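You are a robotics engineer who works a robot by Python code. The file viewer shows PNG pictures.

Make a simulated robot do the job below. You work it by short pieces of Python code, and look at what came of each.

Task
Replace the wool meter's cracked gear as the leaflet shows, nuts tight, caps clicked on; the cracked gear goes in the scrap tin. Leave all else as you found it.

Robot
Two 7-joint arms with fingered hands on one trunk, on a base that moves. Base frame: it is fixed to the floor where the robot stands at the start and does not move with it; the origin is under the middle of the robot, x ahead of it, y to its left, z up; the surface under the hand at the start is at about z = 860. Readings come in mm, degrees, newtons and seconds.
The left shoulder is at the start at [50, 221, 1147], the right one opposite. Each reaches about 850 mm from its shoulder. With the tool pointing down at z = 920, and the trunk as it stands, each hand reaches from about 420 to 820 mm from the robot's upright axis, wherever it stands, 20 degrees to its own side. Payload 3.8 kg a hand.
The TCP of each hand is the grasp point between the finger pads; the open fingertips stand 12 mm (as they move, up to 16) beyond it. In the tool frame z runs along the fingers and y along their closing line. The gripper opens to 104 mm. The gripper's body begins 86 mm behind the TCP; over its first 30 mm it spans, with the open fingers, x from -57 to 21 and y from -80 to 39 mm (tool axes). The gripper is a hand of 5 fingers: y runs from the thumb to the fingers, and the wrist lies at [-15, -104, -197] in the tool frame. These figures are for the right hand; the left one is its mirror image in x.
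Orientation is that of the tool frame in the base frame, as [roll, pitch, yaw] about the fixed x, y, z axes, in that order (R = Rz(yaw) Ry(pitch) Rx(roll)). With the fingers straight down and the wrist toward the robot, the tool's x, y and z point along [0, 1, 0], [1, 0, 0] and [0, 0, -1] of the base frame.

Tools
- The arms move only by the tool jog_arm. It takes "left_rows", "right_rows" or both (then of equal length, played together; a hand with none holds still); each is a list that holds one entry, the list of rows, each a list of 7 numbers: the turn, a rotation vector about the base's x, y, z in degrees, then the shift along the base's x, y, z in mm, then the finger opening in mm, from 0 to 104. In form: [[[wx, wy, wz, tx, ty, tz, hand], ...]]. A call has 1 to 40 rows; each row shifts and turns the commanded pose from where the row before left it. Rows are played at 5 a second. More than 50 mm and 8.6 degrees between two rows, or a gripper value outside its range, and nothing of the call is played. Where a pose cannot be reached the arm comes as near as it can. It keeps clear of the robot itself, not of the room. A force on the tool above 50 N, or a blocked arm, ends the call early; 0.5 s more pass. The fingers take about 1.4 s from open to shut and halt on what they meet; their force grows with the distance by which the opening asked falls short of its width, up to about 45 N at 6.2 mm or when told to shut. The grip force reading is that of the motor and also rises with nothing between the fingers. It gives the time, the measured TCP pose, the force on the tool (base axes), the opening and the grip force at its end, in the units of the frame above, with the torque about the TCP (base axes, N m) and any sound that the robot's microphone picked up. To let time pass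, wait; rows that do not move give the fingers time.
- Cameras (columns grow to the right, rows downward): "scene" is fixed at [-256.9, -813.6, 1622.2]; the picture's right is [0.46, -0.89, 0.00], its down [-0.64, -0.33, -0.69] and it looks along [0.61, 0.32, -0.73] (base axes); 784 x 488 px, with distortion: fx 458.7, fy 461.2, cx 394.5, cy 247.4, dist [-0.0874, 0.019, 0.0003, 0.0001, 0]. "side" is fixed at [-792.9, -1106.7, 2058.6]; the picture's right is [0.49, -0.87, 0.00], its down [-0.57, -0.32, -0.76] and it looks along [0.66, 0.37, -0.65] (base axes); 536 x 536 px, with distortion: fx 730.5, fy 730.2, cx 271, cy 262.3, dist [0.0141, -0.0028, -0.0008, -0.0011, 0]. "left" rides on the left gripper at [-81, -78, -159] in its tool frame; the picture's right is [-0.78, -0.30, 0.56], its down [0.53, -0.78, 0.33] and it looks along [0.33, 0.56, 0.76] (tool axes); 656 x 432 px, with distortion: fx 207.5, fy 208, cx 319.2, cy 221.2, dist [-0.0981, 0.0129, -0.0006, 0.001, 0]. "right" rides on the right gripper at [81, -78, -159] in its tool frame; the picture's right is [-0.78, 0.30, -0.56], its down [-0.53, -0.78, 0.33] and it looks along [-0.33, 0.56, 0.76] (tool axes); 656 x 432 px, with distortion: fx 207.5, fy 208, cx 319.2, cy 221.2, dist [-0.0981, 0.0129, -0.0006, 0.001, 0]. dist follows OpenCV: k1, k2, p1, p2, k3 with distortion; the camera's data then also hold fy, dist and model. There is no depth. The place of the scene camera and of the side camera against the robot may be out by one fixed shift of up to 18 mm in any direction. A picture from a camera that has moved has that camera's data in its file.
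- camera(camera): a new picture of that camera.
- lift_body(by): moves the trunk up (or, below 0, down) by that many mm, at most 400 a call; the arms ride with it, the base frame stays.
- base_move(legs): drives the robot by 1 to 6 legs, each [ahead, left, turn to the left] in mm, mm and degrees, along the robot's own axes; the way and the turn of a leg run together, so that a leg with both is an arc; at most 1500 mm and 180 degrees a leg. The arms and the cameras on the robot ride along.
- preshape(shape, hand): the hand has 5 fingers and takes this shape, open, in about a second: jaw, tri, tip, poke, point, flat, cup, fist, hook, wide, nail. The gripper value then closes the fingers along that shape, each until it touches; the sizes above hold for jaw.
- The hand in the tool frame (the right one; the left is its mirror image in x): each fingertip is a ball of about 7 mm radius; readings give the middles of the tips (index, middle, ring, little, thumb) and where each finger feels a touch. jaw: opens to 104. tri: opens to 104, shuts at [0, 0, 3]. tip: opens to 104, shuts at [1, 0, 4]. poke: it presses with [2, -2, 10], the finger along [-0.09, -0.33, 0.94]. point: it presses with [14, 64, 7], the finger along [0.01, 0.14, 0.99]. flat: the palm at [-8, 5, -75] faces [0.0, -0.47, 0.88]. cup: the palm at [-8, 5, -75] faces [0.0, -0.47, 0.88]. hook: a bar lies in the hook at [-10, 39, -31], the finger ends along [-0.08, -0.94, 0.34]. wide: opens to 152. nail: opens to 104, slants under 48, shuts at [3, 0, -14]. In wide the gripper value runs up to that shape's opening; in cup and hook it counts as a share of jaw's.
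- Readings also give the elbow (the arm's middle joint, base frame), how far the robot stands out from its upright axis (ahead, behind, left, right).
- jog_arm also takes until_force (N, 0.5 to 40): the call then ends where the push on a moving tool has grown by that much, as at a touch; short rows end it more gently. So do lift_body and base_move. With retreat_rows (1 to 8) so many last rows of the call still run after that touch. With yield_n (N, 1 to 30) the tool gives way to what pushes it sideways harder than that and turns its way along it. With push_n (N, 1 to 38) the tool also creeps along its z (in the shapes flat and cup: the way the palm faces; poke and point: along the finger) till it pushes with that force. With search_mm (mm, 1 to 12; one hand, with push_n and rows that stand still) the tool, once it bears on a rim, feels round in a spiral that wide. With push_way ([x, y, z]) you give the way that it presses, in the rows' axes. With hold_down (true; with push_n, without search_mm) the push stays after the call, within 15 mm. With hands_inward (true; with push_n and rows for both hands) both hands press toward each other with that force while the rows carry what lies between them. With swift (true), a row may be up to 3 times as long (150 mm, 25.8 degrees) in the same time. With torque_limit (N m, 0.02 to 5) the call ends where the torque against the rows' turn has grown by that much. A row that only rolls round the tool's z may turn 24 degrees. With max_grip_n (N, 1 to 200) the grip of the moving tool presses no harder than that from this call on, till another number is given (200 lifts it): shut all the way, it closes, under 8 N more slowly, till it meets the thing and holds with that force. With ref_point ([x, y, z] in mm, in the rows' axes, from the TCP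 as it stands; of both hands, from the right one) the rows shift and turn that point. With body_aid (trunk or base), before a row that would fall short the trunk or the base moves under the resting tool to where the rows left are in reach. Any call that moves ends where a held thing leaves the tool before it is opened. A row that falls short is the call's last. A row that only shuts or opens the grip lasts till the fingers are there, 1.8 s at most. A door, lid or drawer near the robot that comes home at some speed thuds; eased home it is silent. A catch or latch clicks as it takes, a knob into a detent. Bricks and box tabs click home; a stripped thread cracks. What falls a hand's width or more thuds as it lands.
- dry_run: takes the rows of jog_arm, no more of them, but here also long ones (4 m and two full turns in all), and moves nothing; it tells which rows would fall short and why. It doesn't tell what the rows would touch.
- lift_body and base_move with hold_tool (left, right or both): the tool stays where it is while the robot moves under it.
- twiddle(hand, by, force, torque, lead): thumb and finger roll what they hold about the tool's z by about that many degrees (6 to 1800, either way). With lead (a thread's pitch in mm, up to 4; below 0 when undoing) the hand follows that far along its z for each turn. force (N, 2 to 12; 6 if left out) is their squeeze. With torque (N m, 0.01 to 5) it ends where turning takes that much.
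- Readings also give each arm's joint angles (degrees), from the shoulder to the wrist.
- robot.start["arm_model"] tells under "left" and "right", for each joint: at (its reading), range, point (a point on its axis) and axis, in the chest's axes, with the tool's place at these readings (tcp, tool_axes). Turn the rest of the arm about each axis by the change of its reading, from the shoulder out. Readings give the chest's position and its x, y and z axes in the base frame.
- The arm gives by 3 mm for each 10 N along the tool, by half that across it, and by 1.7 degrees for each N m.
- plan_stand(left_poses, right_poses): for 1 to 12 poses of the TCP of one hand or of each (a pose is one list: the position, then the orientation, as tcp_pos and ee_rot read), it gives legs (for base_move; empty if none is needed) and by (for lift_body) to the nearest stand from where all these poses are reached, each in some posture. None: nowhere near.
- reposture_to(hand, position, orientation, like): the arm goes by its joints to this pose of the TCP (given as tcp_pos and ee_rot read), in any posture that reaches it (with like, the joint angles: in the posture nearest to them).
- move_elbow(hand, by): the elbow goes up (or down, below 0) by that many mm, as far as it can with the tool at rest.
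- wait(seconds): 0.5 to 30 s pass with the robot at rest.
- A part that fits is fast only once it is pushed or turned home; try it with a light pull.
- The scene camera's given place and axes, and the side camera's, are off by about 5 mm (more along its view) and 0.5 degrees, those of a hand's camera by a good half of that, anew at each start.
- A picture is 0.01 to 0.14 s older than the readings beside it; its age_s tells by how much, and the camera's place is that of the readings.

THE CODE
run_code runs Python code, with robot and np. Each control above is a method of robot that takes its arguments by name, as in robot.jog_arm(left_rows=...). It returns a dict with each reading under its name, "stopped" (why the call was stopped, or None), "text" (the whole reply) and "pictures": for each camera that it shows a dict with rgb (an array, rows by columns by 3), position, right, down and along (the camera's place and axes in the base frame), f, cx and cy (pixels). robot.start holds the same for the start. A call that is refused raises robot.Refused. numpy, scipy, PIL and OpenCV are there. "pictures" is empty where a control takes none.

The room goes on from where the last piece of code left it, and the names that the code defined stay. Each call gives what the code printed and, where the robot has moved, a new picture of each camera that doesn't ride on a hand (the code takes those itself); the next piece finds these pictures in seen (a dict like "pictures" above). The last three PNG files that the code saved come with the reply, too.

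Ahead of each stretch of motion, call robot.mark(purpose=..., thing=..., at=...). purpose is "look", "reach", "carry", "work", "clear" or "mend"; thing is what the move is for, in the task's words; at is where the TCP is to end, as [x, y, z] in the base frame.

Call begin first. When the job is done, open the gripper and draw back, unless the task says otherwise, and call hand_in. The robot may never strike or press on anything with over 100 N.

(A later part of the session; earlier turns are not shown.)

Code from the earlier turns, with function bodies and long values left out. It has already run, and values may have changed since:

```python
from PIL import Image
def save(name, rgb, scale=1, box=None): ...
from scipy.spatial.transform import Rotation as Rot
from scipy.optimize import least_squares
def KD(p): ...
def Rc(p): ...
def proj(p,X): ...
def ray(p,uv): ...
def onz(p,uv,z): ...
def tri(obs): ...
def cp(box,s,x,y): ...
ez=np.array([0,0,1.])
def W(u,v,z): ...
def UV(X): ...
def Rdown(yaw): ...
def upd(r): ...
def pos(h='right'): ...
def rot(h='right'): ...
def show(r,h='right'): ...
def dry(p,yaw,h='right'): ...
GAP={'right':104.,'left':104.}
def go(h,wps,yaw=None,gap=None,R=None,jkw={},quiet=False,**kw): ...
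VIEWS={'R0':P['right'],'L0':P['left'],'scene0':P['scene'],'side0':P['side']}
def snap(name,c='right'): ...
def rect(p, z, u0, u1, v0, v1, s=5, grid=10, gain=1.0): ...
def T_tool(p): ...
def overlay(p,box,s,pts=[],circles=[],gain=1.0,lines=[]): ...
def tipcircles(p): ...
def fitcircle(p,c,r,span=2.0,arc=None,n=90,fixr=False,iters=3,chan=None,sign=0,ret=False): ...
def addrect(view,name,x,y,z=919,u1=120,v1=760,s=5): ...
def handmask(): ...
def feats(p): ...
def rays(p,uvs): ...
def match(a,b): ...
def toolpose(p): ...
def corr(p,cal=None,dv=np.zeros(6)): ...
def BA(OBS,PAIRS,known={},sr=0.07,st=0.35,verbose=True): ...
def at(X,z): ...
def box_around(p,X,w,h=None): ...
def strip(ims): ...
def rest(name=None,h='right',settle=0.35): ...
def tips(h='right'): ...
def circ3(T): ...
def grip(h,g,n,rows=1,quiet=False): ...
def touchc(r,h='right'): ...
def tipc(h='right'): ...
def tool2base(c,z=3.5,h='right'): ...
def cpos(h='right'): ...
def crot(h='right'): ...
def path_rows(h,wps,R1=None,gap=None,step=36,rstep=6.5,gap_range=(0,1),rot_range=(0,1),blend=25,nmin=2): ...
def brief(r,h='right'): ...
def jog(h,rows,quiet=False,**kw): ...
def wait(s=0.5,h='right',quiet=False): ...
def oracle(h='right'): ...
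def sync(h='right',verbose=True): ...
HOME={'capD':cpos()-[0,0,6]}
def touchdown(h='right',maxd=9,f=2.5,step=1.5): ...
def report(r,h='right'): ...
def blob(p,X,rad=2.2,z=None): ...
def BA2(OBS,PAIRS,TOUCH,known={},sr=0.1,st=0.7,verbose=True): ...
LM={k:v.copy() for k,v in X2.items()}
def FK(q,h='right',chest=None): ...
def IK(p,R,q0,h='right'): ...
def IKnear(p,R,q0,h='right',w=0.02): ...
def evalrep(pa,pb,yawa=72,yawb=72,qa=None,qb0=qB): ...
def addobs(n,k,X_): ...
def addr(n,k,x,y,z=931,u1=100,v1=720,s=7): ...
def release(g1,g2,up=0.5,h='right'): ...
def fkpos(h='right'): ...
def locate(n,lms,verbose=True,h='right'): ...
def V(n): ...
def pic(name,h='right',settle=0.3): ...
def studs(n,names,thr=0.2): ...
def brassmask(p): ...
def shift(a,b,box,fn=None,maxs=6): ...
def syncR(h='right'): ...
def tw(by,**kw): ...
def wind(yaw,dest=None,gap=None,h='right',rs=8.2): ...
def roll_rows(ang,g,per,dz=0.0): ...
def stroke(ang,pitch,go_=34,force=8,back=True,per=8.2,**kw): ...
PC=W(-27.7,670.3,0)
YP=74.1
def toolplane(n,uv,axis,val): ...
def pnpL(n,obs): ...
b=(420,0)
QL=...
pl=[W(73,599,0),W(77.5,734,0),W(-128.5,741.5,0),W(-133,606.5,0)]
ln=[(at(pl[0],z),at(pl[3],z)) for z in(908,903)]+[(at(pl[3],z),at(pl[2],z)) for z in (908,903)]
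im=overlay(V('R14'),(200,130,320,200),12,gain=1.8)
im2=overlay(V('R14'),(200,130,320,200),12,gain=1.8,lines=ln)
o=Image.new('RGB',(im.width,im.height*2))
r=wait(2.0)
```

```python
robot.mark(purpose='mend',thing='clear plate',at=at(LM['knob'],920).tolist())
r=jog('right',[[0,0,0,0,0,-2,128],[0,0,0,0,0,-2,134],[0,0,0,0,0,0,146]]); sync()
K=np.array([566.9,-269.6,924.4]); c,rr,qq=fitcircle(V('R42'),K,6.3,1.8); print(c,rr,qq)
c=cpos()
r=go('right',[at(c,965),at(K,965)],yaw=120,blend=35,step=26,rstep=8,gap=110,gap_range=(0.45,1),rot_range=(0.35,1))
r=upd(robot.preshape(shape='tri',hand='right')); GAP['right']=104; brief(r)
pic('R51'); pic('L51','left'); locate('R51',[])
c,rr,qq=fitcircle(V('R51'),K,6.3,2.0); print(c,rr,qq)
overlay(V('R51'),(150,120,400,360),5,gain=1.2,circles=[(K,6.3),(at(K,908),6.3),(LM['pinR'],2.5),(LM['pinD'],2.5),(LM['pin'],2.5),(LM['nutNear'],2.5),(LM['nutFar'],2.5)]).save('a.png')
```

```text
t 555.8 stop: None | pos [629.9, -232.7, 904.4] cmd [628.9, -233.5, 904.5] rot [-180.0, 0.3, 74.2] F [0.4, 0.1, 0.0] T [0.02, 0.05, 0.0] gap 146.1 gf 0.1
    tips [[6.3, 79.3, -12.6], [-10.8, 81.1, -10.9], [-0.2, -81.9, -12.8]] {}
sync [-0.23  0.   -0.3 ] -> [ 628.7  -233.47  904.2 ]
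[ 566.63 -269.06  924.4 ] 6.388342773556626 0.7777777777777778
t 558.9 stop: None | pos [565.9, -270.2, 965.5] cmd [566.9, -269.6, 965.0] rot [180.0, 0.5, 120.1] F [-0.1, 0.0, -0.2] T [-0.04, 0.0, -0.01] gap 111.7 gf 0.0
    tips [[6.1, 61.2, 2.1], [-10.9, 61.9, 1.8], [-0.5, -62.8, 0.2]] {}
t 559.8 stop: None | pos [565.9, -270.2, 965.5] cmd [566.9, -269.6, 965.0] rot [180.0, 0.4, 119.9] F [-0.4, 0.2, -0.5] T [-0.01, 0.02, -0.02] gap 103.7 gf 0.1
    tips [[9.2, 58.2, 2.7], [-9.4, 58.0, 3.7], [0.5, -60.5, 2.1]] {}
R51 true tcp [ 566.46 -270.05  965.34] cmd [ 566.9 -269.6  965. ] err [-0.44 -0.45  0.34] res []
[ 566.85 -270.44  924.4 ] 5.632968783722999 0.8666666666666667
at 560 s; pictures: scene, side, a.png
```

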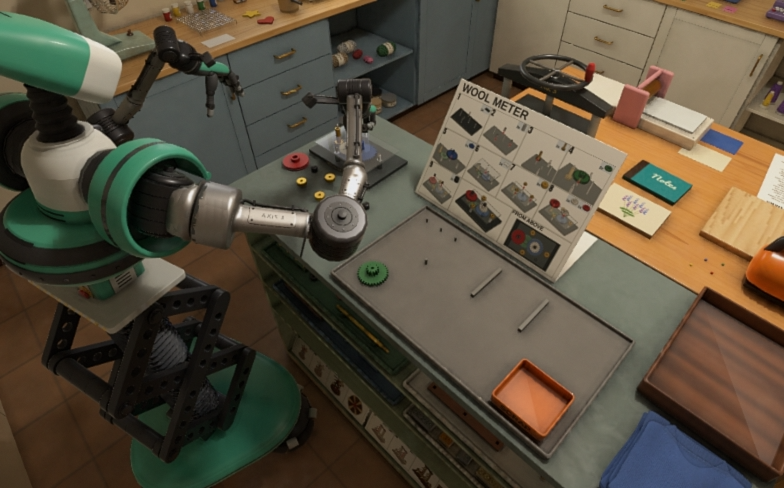

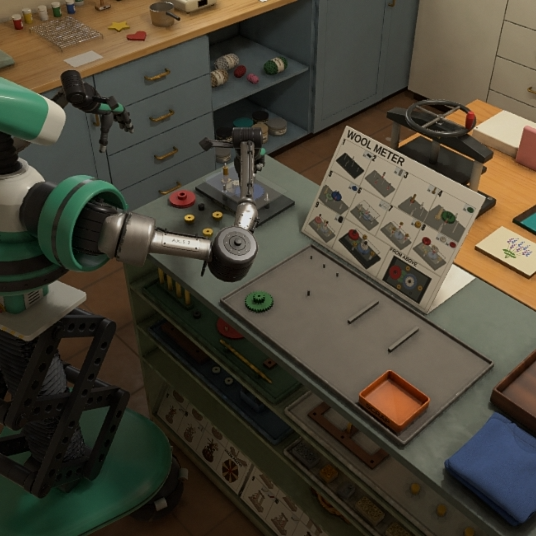

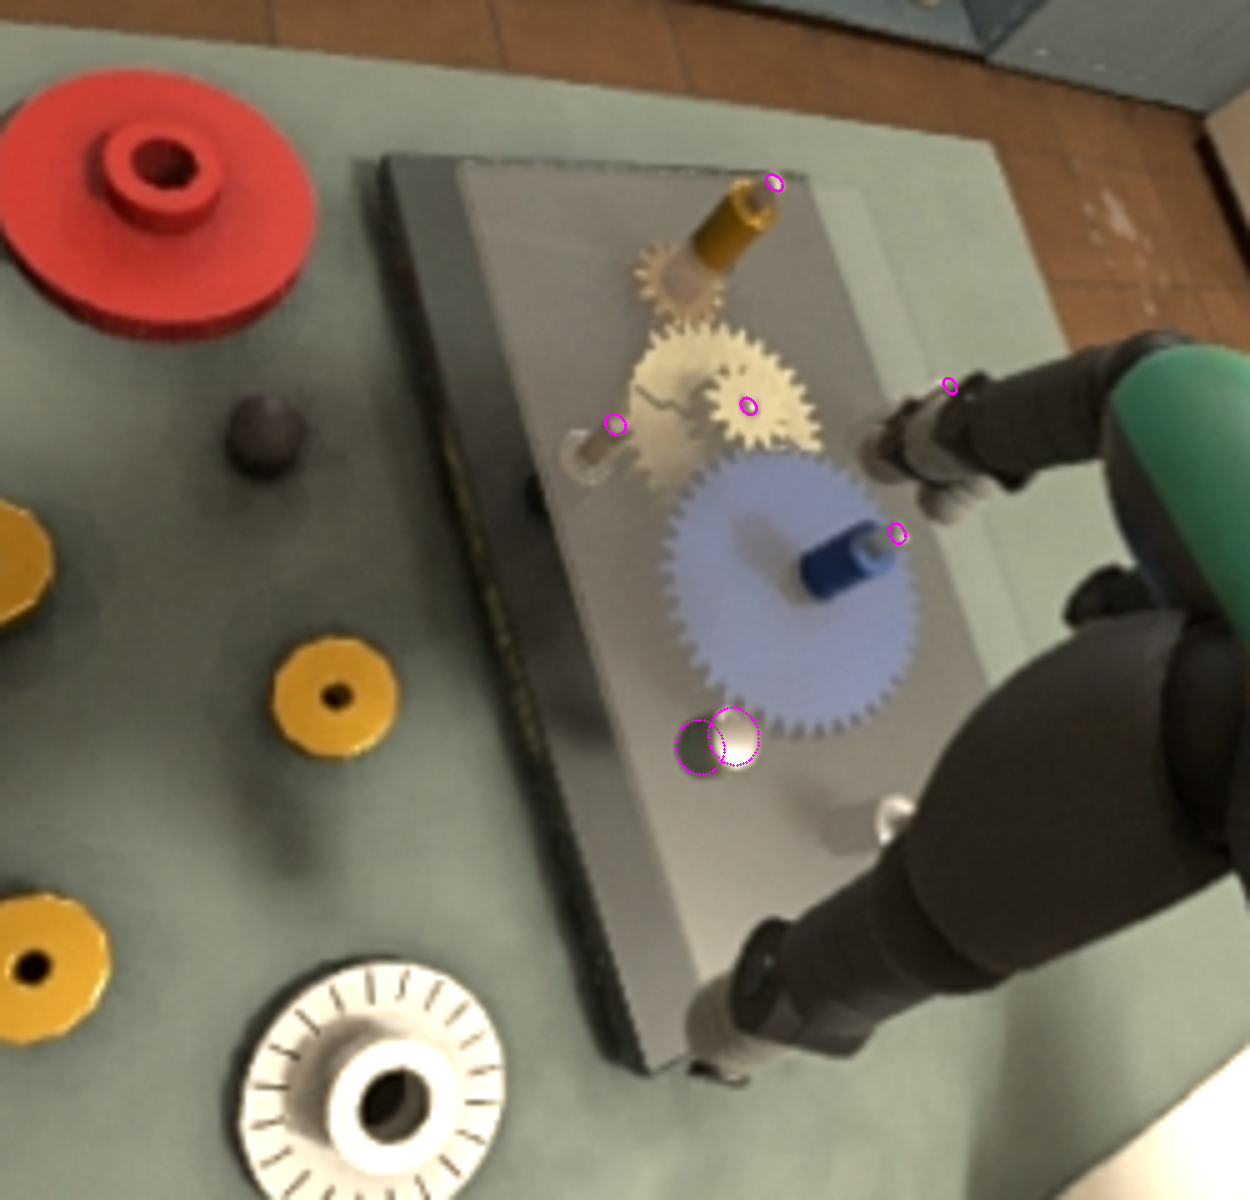

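```python
tg=np.array([565.6,-270.6,920.6])
robot.mark(purpose='reach',thing='knob of the clear plate',at=tg.tolist())
rows=[[0,0,0,0,0,-1,70],[0,0,0,0,0,-2,40],[0,0,0,0,0,-2,24],[0,0,0,0,0,-2,24],[0,0,0,0,0,-3,24]]
r=jog('right',rows,quiet=True)
r=go('right',[at(tg,940),tg],step=14,blend=8)
r=grip('right',0,35,rows=1); r=wait(0.5); report(r)
pic('R52'); pic('L52','left'); HOME['plate']=(cpos(),crot())
strip([overlay(V('R52'),(240,200,370,330),6,gain=1.3),overlay(VIEWS['L52'],(526,10,656,140),6,gain=1.5)]).save('a.png')
```

```text
t 562.5 stop: None | pos [565.6, -271.4, 919.7] cmd [565.6, -270.6, 920.6] rot [-179.8, 0.5, 119.9] F [-0.5, -0.3, 0.2] T [0.0, 0.02, 0.0] gap 22.9 gf 0.1
    tips [[8.0, 19.0, 4.3], [-8.6, 18.6, 3.5], [-0.4, -19.6, 3.2]] {}
t 564.2 stop: None | pos [565.6, -271.2, 920.0] cmd [565.6, -270.6, 920.6] rot [179.9, 0.5, 119.9] F [-0.1, -0.6, 0.0] T [0.04, -0.12, 0.02] gap 2.9 gf 33.0
    tips [[8.7, 10.2, 4.5], [-8.7, 8.0, 3.3], [1.1, -10.7, 2.8]] {'right_mean force': [0.57, -0.26, 0.34], 'right_touch': [[6.2, 7.0, 5.1], [-5.0, 4.6, 7.6], None, None, [0.6, -5.3, 2.4]]}
t 564.7 stop: None | pos [563.6, -272.2, 920.8] cmd [565.6, -270.6, 920.6] rot [179.9, 0.3, 119.9] F [-4.3, -2.5, 1.7] T [0.05, -0.08, -0.01] gap 0.0 gf 35.4
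    tips [[9.3, 9.4, 5.9], [-9.3, -7.2, -5.3], [1.1, -6.8, 2.1]] {'right_mean force': [-2.42, -1.9, 1.37], 'right_touch': [[7.8, 9.3, 4.9], [-5.0, -0.3, -2.7], None, None, [0.3, -3.5, 1.1]]}
   touch centre [1.46 4.42] r 8.0 z 1.1 base [ 568.69 -267.12  917.1 ]
   tips centre [-4.61  6.27] r 7.26 base [ 573.33 -271.46  917.1 ]
at 565 s; pictures: scene, side, a.png
```

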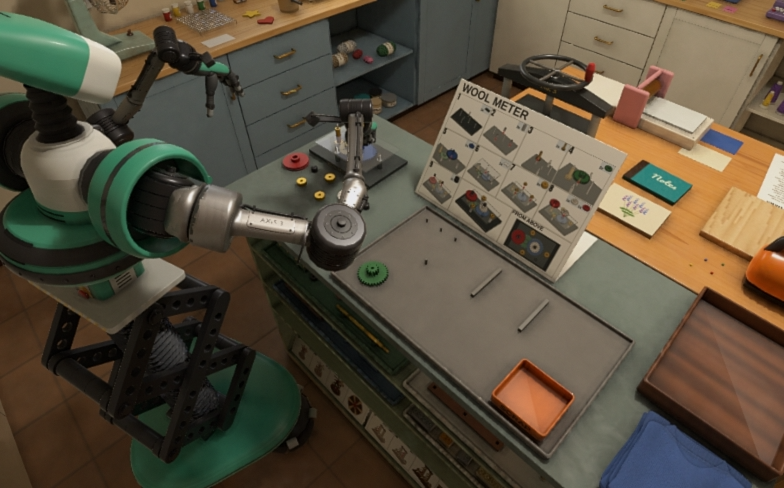

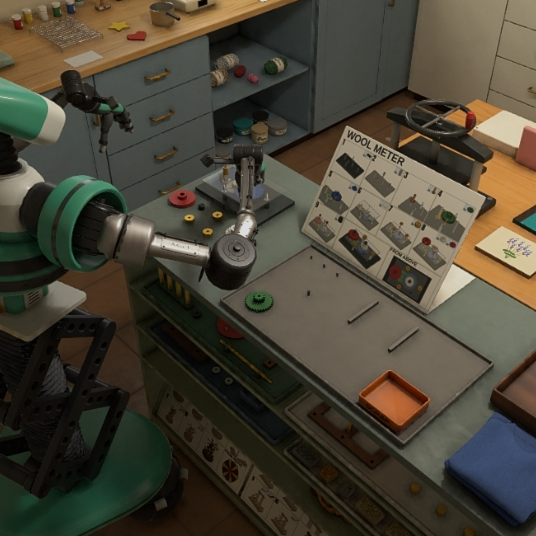

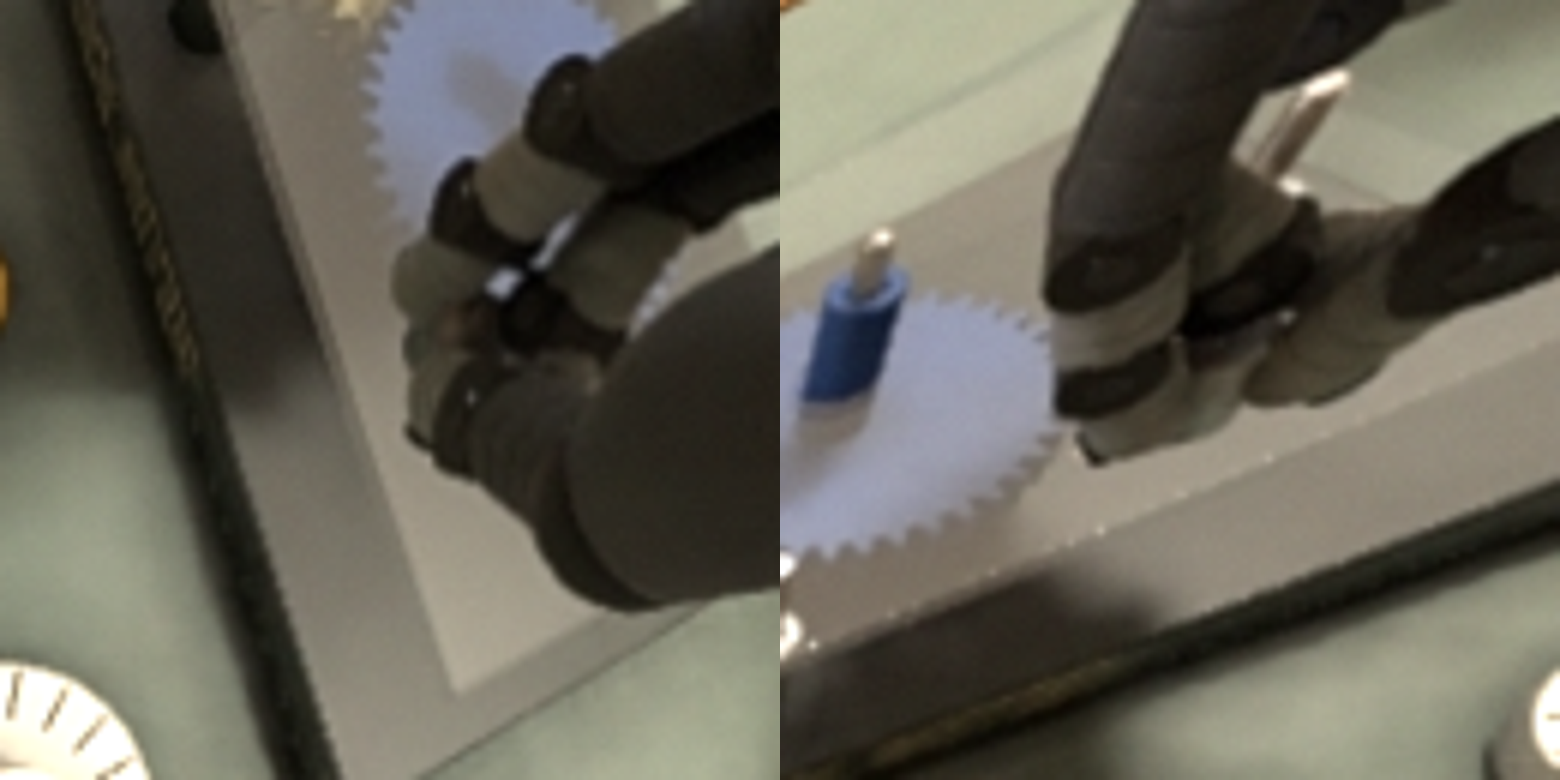

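```python
robot.mark(purpose='mend',thing='knob of the clear plate',at=[565.0,-269.6,920.8])
r=jog('right',[[0,0,0,0,0,0.5,20]],quiet=True); sync()
d=np.array([564.9,-269.6,921.0])-cpos()
r=jog('right',[[0,0,0,*d,20],[0,0,0,0,0,0,20],[0,0,0,0,0,0,20]])
r=jog('right',[[0,0,0,0,0,0,1.0]],max_grip_n=20); report(r)
r=wait(0.6); report(r)
pic('R53'); pic('L53','left'); HOME['plate']=(cpos(),crot())
strip([overlay(V('R53'),(240,200,370,330),6,gain=1.3),overlay(VIEWS['L53'],(526,10,656,140),6,gain=1.5)]).save('a.png')
```

```text
sync [-1.25 -0.55  0.02] -> [ 564.35 -271.15  921.12]
t 567.6 stop: None | pos [567.2, -268.5, 920.2] cmd [564.9, -269.6, 921.0] rot [180.0, 0.4, 119.9] F [0.2, 0.4, 0.3] T [0.0, -0.01, -0.02] gap 21.0 gf 0.2
    tips [[8.2, 17.3, 3.2], [-8.5, 16.3, 3.4], [0.1, -17.8, 2.9]] {'right_mean force': [0.1, 0.59, -0.34]}
t 569.1 stop: None | pos [567.2, -268.3, 920.1] cmd [564.9, -269.6, 921.0] rot [180.0, 0.4, 120.0] F [0.6, 0.3, -0.7] T [0.02, -0.06, 0.03] gap 4.1 gf 20.1
    tips [[8.6, 7.1, 3.8], [-8.8, 8.6, 3.9], [-0.9, -9.9, 1.7]] {'right_mean force': [0.07, 0.29, 0.11], 'right_touch': [[3.4, 4.2, 3.7], [-7.6, 5.9, 5.0], None, None, [-1.1, -5.4, 1.9]]}
   touch centre [-2.69  1.2 ] r 6.79 z 3.5 base [ 567.29 -271.33  917.5 ]
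   tips centre [-0.68  1.13] r 4.03 base [ 566.22 -269.62  917.5 ]
t 569.8 stop: None | pos [567.2, -268.2, 920.1] cmd [564.9, -269.6, 921.0] rot [180.0, 0.4, 120.0] F [-0.5, 0.5, 0.4] T [0.04, -0.07, 0.03] gap 4.1 gf 20.4
    tips [[8.6, 7.1, 3.8], [-11.5, 8.9, 4.7], [-0.9, -9.9, 1.7]] {'right_mean force': [0.01, 0.07, -0.47], 'right_touch': [[4.3, 4.2, 3.9], [-7.4, 5.8, 5.1], None, None, [-0.6, -4.4, 2.0]]}
   touch centre [-1.95  2.07] r 6.61 z 3.7 base [ 567.66 -270.26  917.5 ]
   tips centre [-2.    1.87] r 4.82 base [ 567.52 -270.4   917.5 ]
at 570 s; pictures: scene, side, a.png
```

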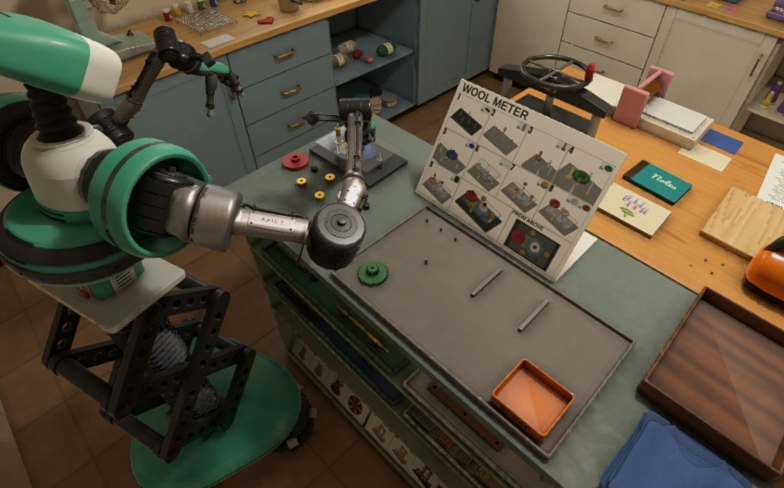

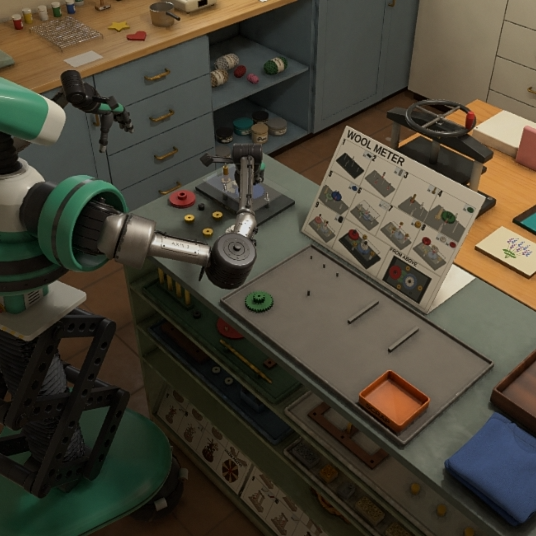

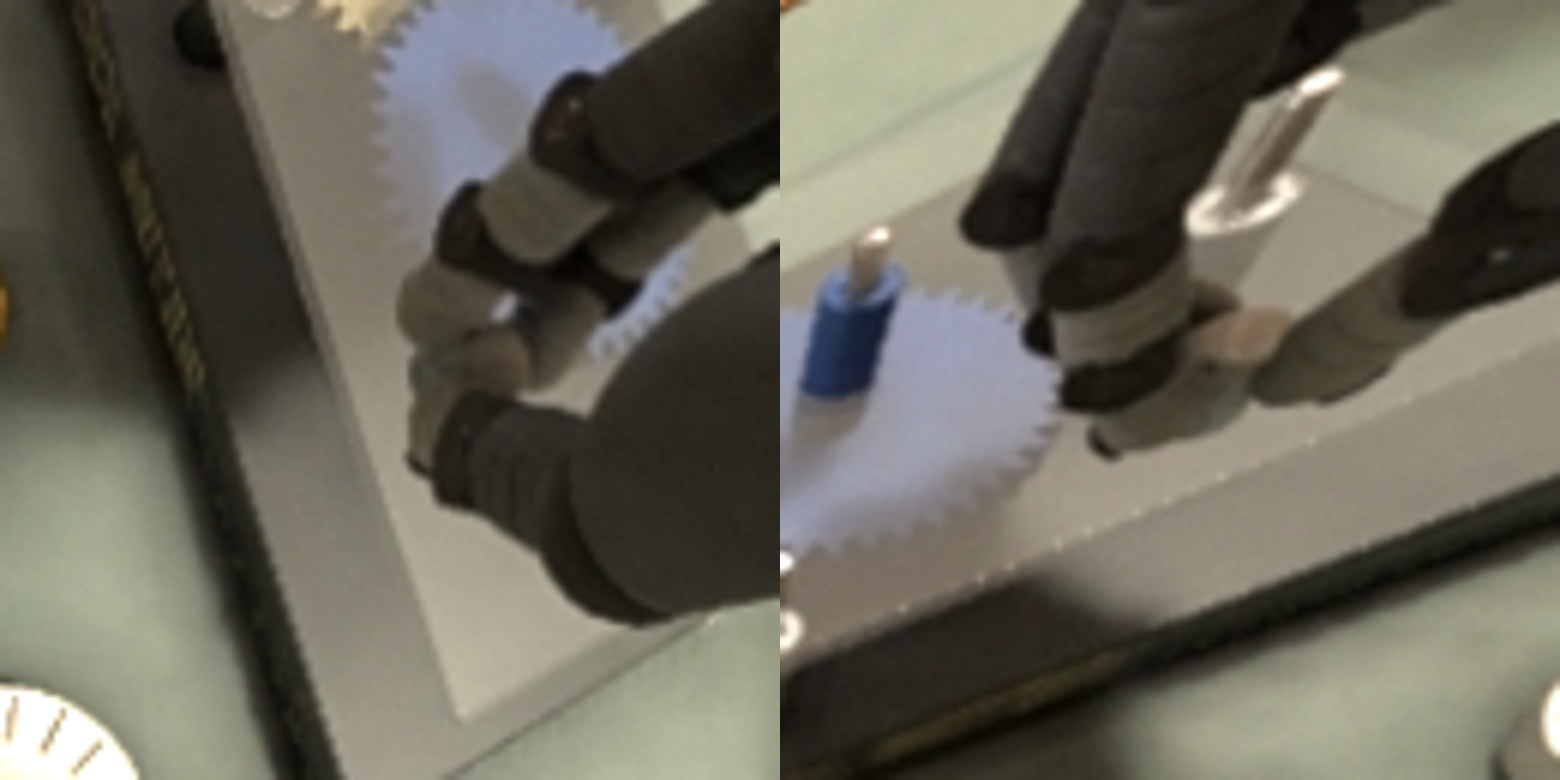

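```python
robot.mark(purpose='carry',thing='clear plate',at=at(cpos(),931).tolist())
r=jog('right',[[0,0,0,0,0,2,1],[0,0,0,0,0,3,1],[0,0,0,0,0,3,1],[0,0,0,0,0,2,1],[0,0,0,0,0,0,1],[0,0,0,0,0,0,1]]); report(r)
pic('R54'); pic('L54','left')
strip([overlay(V('R53'),(200,120,380,360),4,gain=1.5),overlay(V('R54'),(200,120,380,360),4,gain=1.5)]).save('a.png')
im=overlay(VIEWS['L53'],(420,0,656,170),5,gain=1.5); im2=overlay(VIEWS['L54'],(420,0,656,170),5,gain=1.5)
o=Image.new('RGB',(im.width,im.height*2)); o.paste(im,(0,0)); o.paste(im2,(0,im.height)); o.save('b.png')
```

```text
t 571.0 stop: None | pos [566.8, -267.0, 929.9] cmd [564.9, -269.6, 931.0] rot [-179.9, 0.4, 120.0] F [1.3, 2.6, -2.3] T [0.01, -0.03, 0.0] gap 3.8 gf 20.0
    tips [[8.6, 7.1, 3.8], [-11.5, 8.9, 4.7], [-0.8, -8.9, 2.7]] {'right_mean force': [0.39, 2.15, -1.36], 'right_touch': [[4.2, 4.4, 4.0], [-7.1, 6.5, 4.3], None, None, [-1.1, -3.4, 2.3]]}
   touch centre [-1.93  2.86] r 6.32 z 3.5 base [ 568.35 -269.84  927.5 ]
   tips centre [-1.94  2.53] r 4.49 base [ 568.06 -270.01  927.5 ]
at 571 s; pictures: scene, side, a.png, b.png
```

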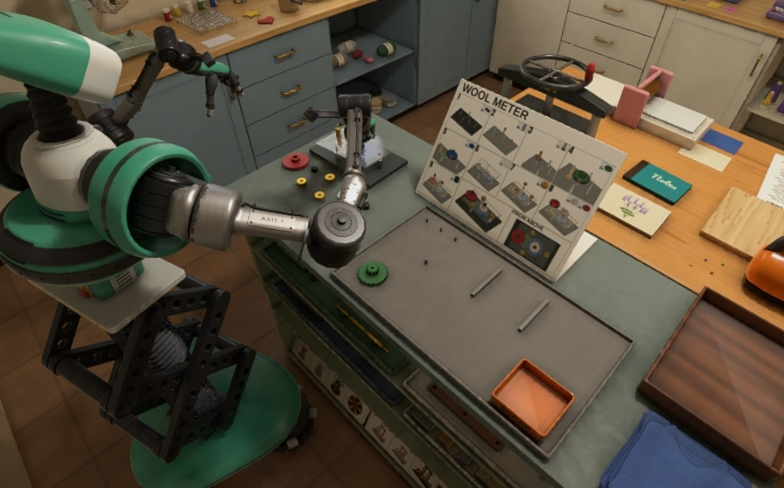

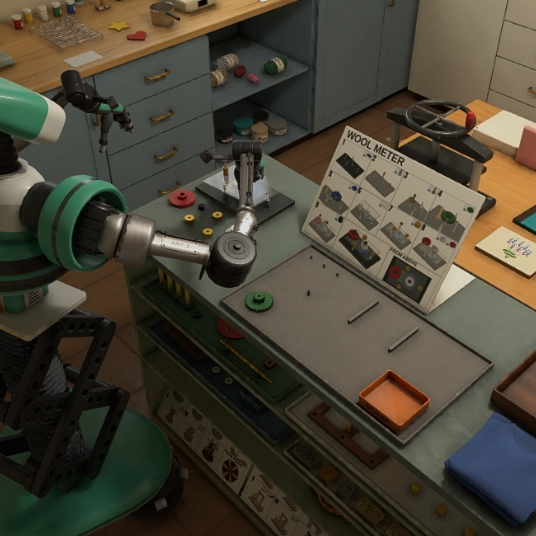

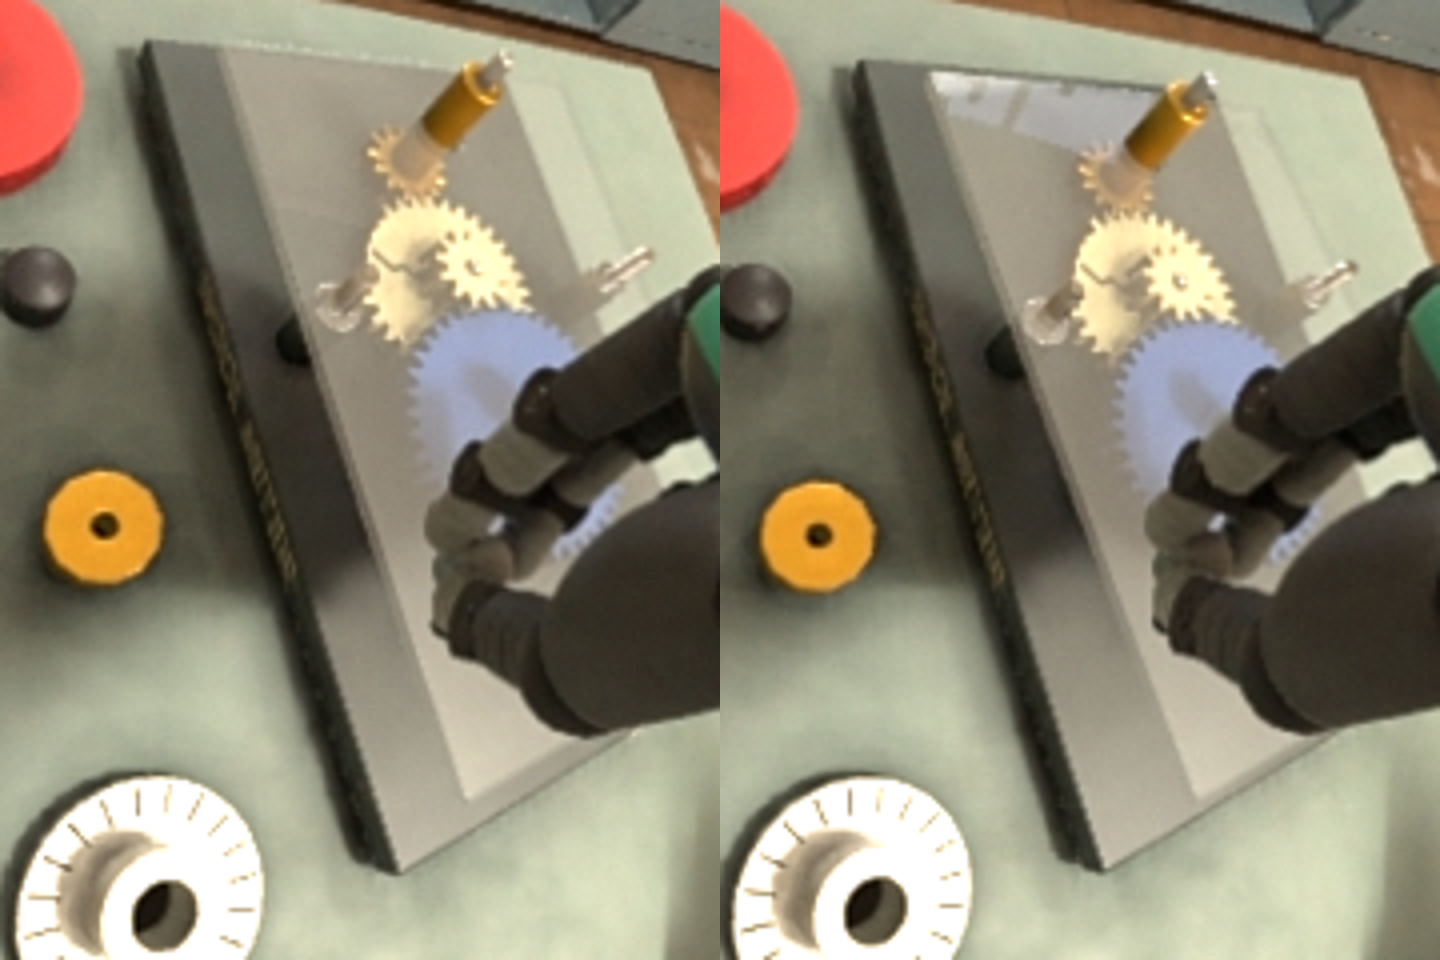

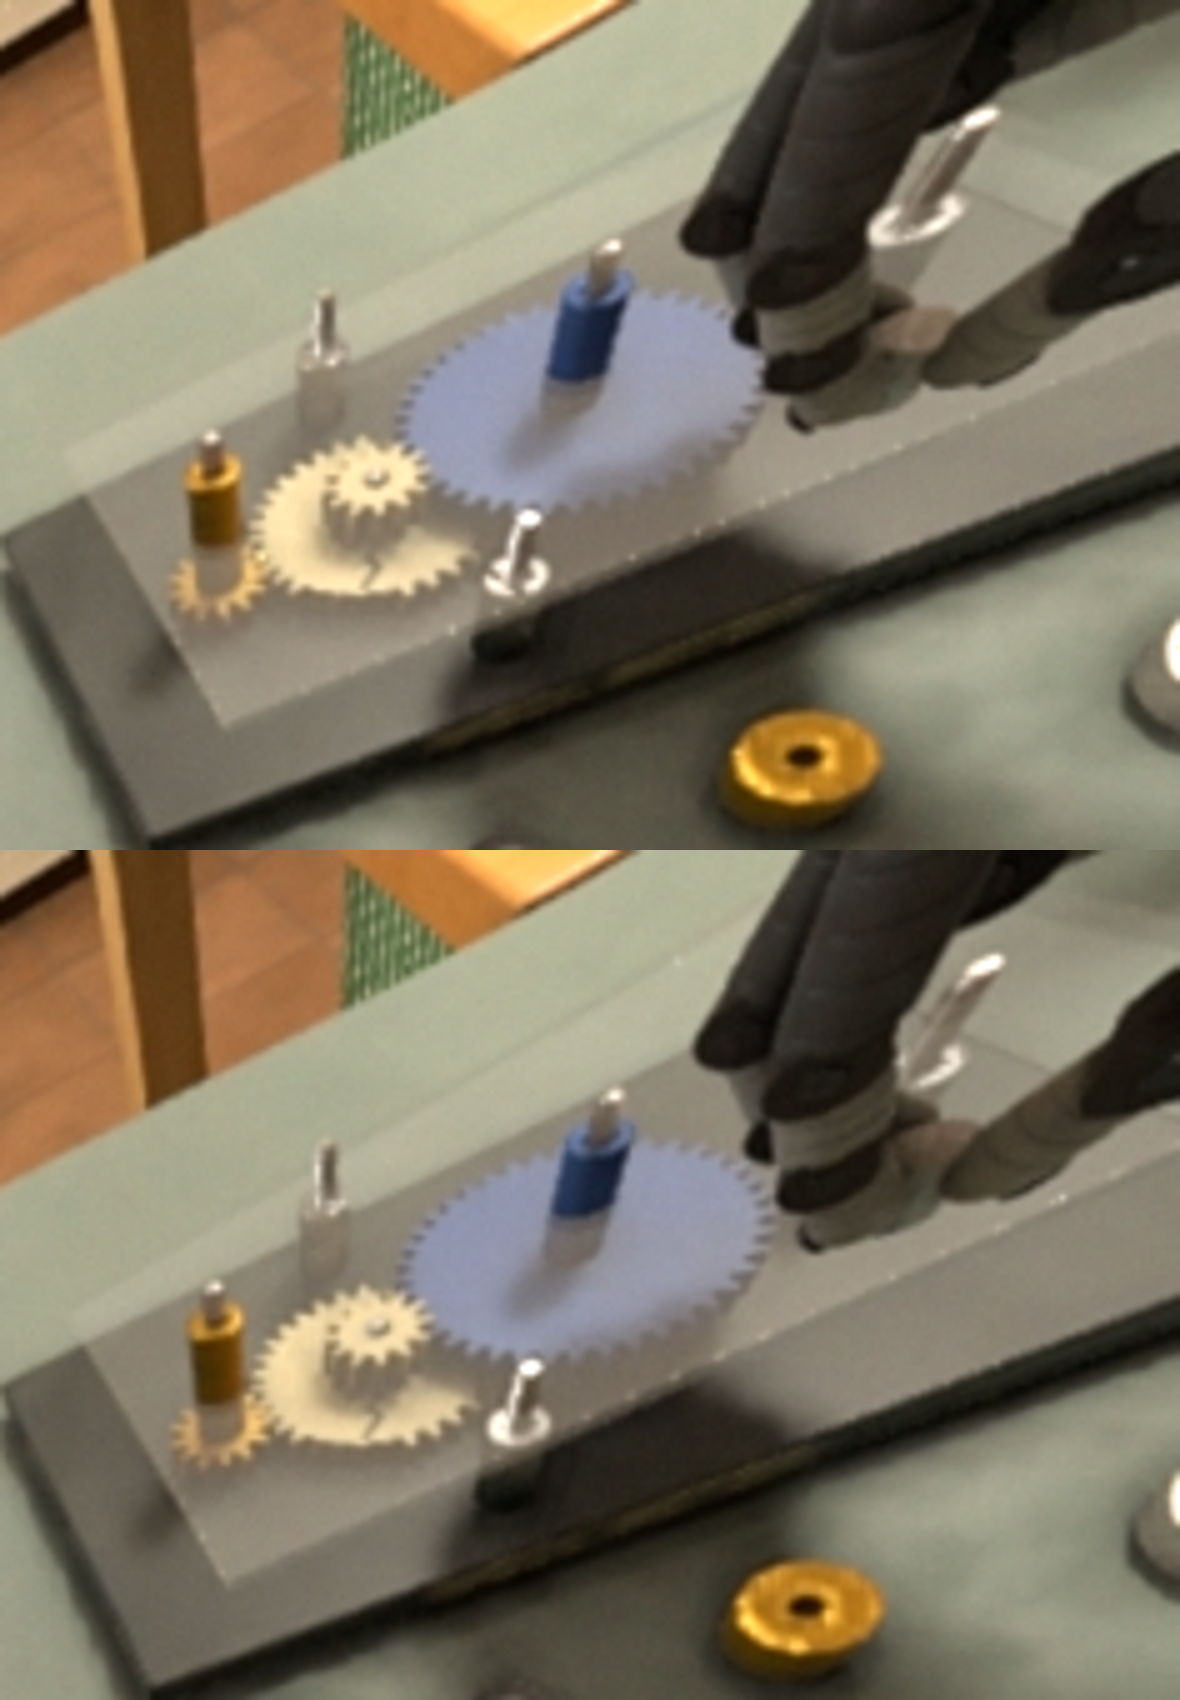

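```python
dK=np.array([np.sin(np.radians(120)),-np.cos(np.radians(120)),0]); aK=np.cross(dK,ez)
def tiltrow(deg,extra=np.zeros(3),g=1):
    w=aK*deg; pv=crot().apply([-1.5,2.2,3.5]); sh=pv-Rot.from_rotvec(w,degrees=True).apply(pv)
    return [*w,*(sh+extra),g]
robot.mark(purpose='carry',thing='clear plate',at=at(cpos(),931).tolist())
ims=[]
for i in range(2):
    r=jog('right',[tiltrow(2.5,np.array([0.1,0.3,0])),tiltrow(2.5,np.array([0.1,0.3,0])),[0,0,0,0,0,0,1],[0,0,0,0,0,0,1]]); print('   M',np.array(r['right_torque'])@aK)
    pic('L55_%d'%i,'left',0.1); pic('R55_%d'%i,settle=0); ims.append(overlay(VIEWS['L55_%d'%i],(420,0,656,170),5,gain=1.5))
o=Image.new('RGB',(ims[0].width,ims[0].height*2)); o.paste(ims[0],(0,0)); o.paste(ims[1],(0,ims[0].height)); o.save('b.png')
strip([overlay(V('R55_0'),(200,120,380,360),4,gain=1.5),overlay(V('R55_1'),(200,120,380,360),4,gain=1.5)]).save('a.png')
```

```text
t 571.9 stop: None | pos [565.7, -269.2, 930.4] cmd [564.8, -269.2, 930.8] rot [175.3, 0.5, 120.0] F [-0.1, 0.0, -1.9] T [-0.02, 0.02, -0.03] gap 3.6 gf 20.2
    tips [[9.6, 7.4, 3.9], [-8.5, 9.7, 4.1], [-0.1, -9.3, 1.9]] {'right_mean force': [0.52, 0.64, -0.74], 'right_touch': [[5.2, 5.6, 3.8], [-4.9, 8.2, 4.2], None, None, [-0.2, -5.3, 3.4]]}
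   M -0.027320508075688768
t 572.8 stop: None | pos [566.6, -268.2, 931.4] cmd [564.8, -268.7, 930.6] rot [170.4, 0.2, 120.0] F [-0.7, -1.7, -1.3] T [-0.06, 0.11, -0.03] gap 4.1 gf 20.3
    tips [[9.6, 7.4, 3.9], [-8.5, 9.7, 4.1], [-0.2, -8.2, 1.5]] {'right_mean force': [-0.54, -1.08, -1.51], 'right_touch': [[4.4, 5.6, 4.5], [-5.8, 8.0, 4.3], None, None, [-0.3, -5.2, 3.6]]}
   M -0.12526279441628824
at 573 s; pictures: scene, side, b.png, a.png
```

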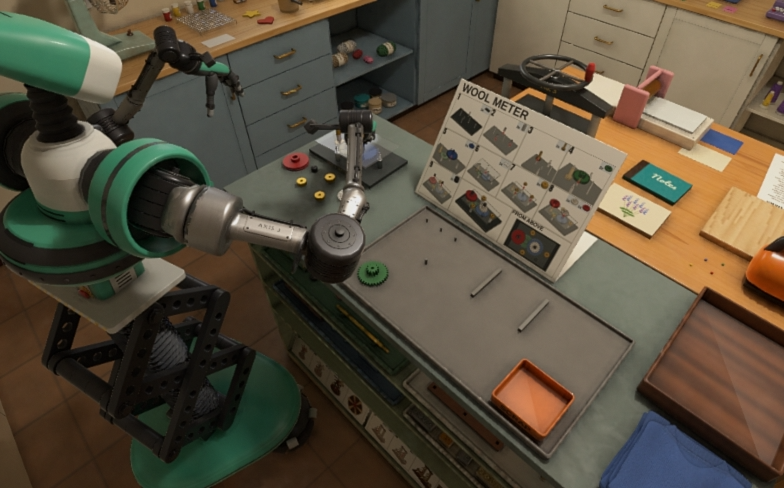

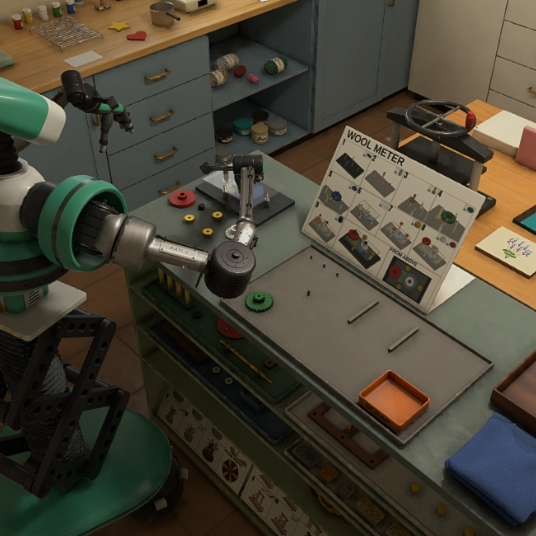

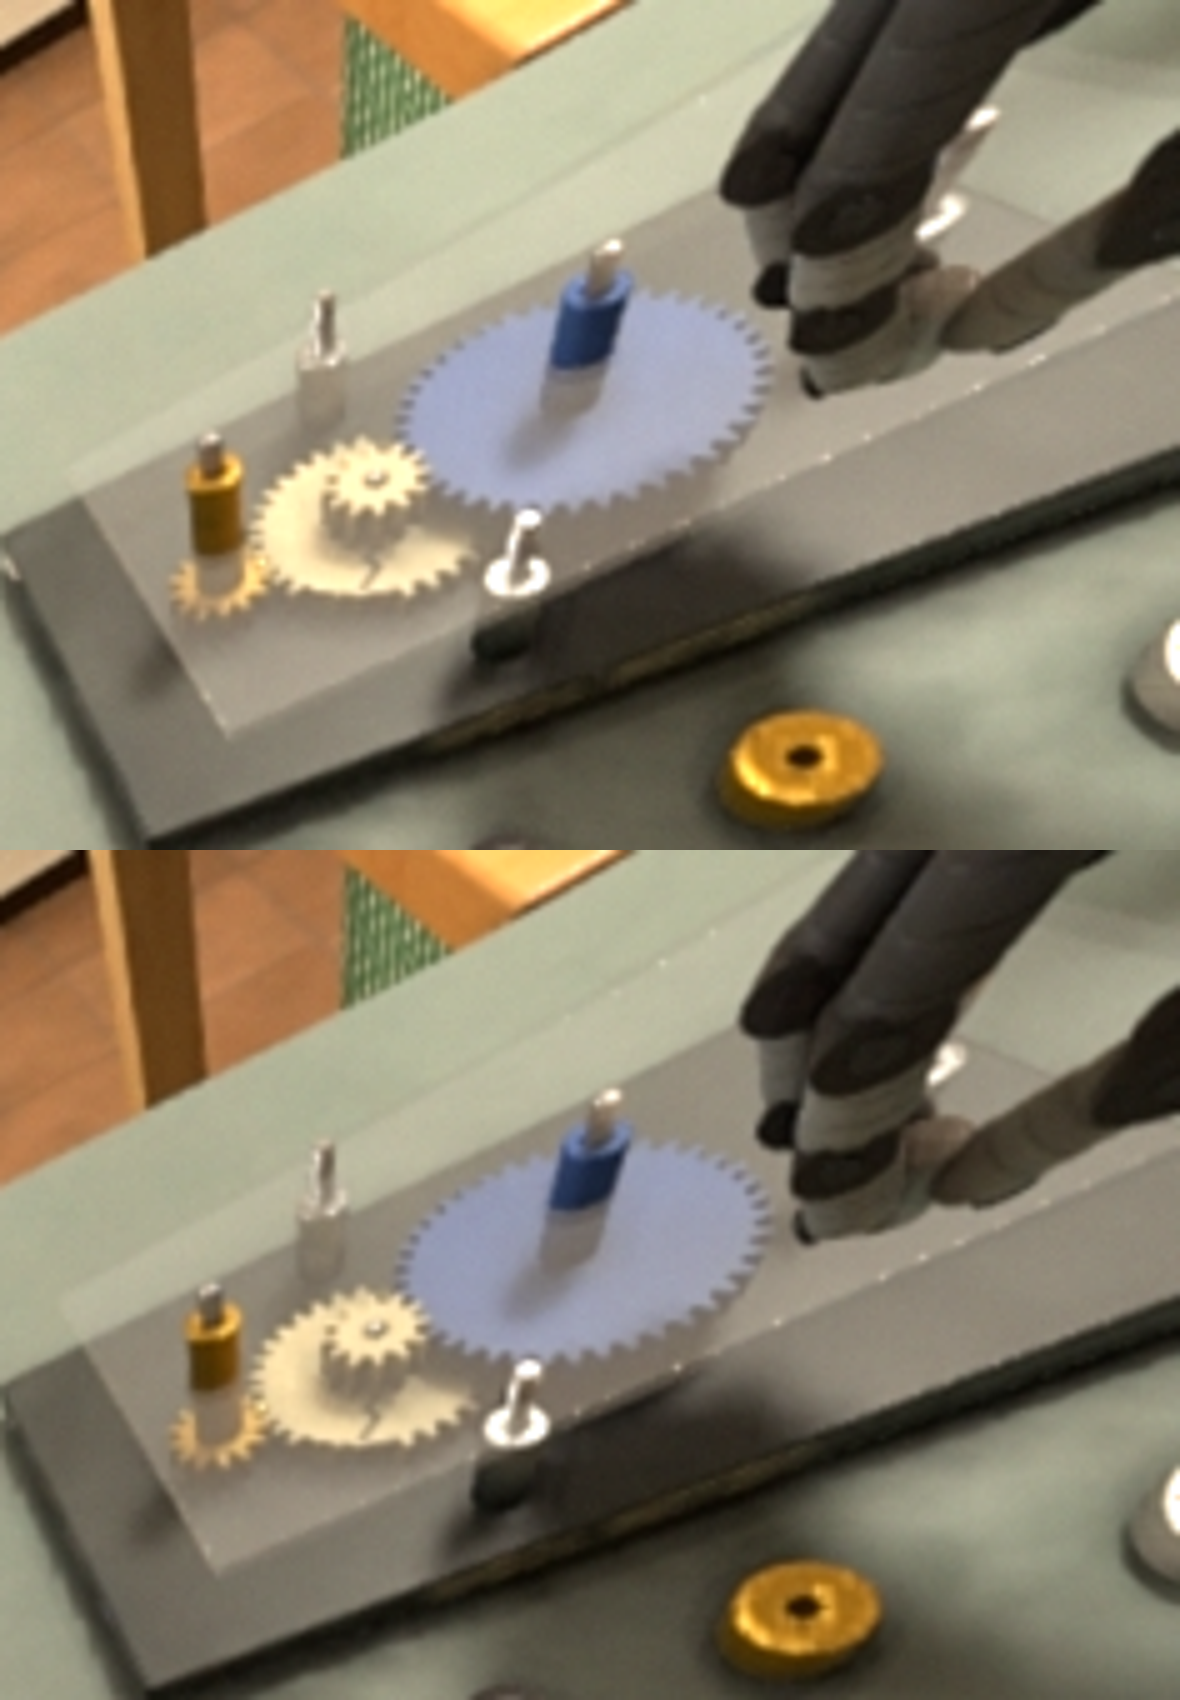

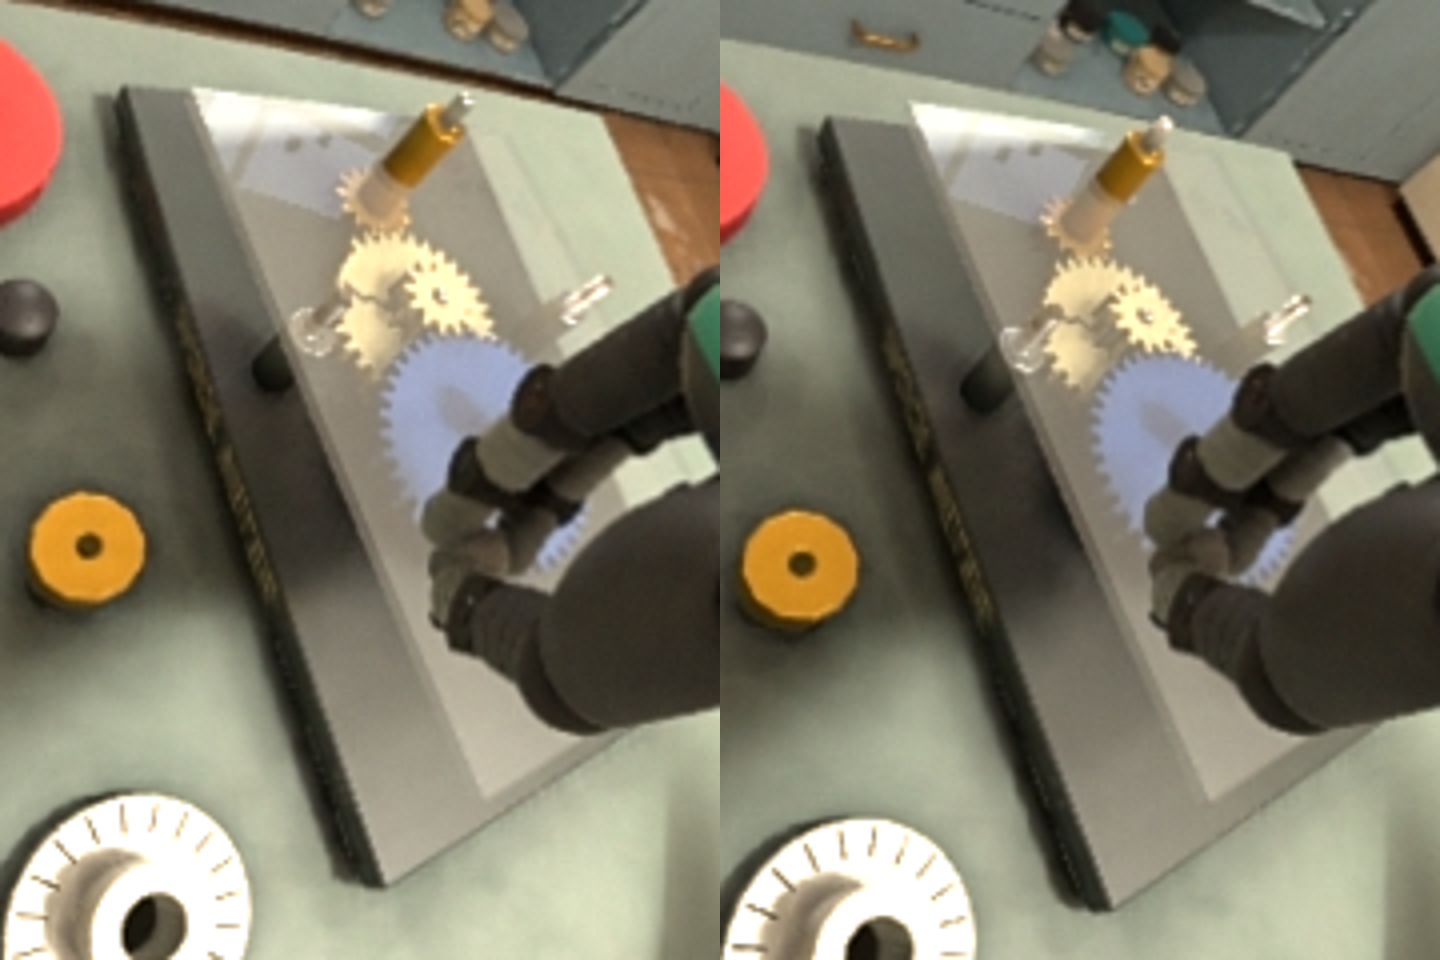

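```python
mu=(W(73,599,0)-W(-133,606.5,0)); mu/=np.linalg.norm(mu); mv=np.cross(mu,ez)   # meter axes: mu to the left, mv away
print(mu,mv)
PCN={'NL':W(73,599,908),'FL':W(77.5,734,908),'FR':W(-128.5,741.5,908),'NR':W(-133,606.5,908)}
KB=np.array([566.7,-269.5,908.])
def Lview(n):
    d,e=shift(VIEWS['L47'],VIEWS[n],(412,100,440,175),maxs=3)
    q=dict(QL); q['rgb']=VIEWS[n]['rgb']; q['cx']=QL['cx']+d[0]; q['cy']=QL['cy']+d[1]; return q
def platepose(x):
    R=Rot.from_rotvec(np.radians(x[:3])); return lambda X_: R.apply(np.array(X_)-KB)+KB+x[3:]
def fitplate(obs,x0=np.zeros(6),prior=None):
    def f(x):
        T=platepose(x); r=[(proj(q,T(X_))[0]-uv)/0.5 for q,X_,uv in obs]
        if prior is not None: r.append((x-prior[0])/prior[1])
        return np.concatenate(r)
    s=least_squares(f,x0); return s.x,s.fun
def platelines(x,th=0):
    T=platepose(x); c=[T(PCN[k]-th*ez) for k in['NL','FL','FR','NR']]; return [(c[i],c[(i+1)%4]) for i in range(4)]
locate('R55_1',[])
qr=V('R55_1'); ql_=Lview('L55_1')
obs=[(qr,PCN['NL'],cp((200,120),4,189,103)),(qr,PCN['NR'],cp((200,120),4,492,800)),(ql_,PCN['NL'],cp((420,0),5,220,720)),(ql_,PCN['FL'],cp((420,0),5,60,453))]
x,res=fitplate(obs,prior=(np.array([0,0,0,0,0,9.5]),np.array([10,10,1,1.5,1.5,2]))); print(x,res.round(1)); print({k:platepose(x)(v).round(1) for k,v in PCN.items()})
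r=wait(3.0); print('   M',np.array(r['right_torque'])@aK)
pic('L56','left',0); pic('R56',settle=0)
print('creep NL (R cam)',shift(VIEWS['R55_1'],VIEWS['R56'],(240,138,262,158),maxs=3),'static',shift(VIEWS['R55_1'],VIEWS['R56'],(215,140,238,165),maxs=3))
overlay(V('R56'),(200,110,380,360),5,gain=1.5,lines=platelines(x)).save('a.png'); overlay(Lview('L56'),(420,0,656,170),5,gain=1.5,lines=platelines(x)).save('b.png')
```

```text
[0.27 0.96 0.  ] [ 0.96 -0.27  0.  ]
R55_1 true tcp [ 565.89 -268.31  931.26] cmd [ 564.79 -268.69  930.58] err [1.09 0.38 0.69] res []
[-2.71  4.01 -0.1   2.14  1.03 11.53] [-0.9  0.3  0.3  1.8 -1.8 -0.7 -0.8  0.3 -0.3  0.4 -0.1  1.4  0.7  1. ]
{'NL': array([ 594.3, -114.9,  910.5]), 'FL': array([ 723.8, -152.7,  903.2]), 'FR': array([ 667.4, -350.6,  916.5]), 'NR': array([ 537.9, -312.7,  923.8])}
t 575.8 stop: None | pos [566.6, -268.2, 931.4] cmd [564.8, -268.7, 930.6] rot [170.4, 0.2, 120.0] F [-0.1, -0.9, -1.7] T [-0.06, 0.13, -0.04] gap 4.1 gf 20.4
    tips [[9.6, 7.4, 3.9], [-8.5, 9.7, 4.1], [-0.2, -8.2, 1.5]] {'right_mean force': [-0.87, -1.19, -1.39], 'right_touch': [[5.4, 5.9, 3.9], [-5.7, 7.7, 3.9], None, None, [-0.9, -5.4, 4.2]]}
   M -0.142583302491977
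creep NL (R cam) (array([0.06, 0.02]), np.float64(0.04401847050021969)) static (array([ 0.06, -0.09]), np.float64(0.04742138657875274))
at 576 s; pictures: scene, side, a.png, b.png
```

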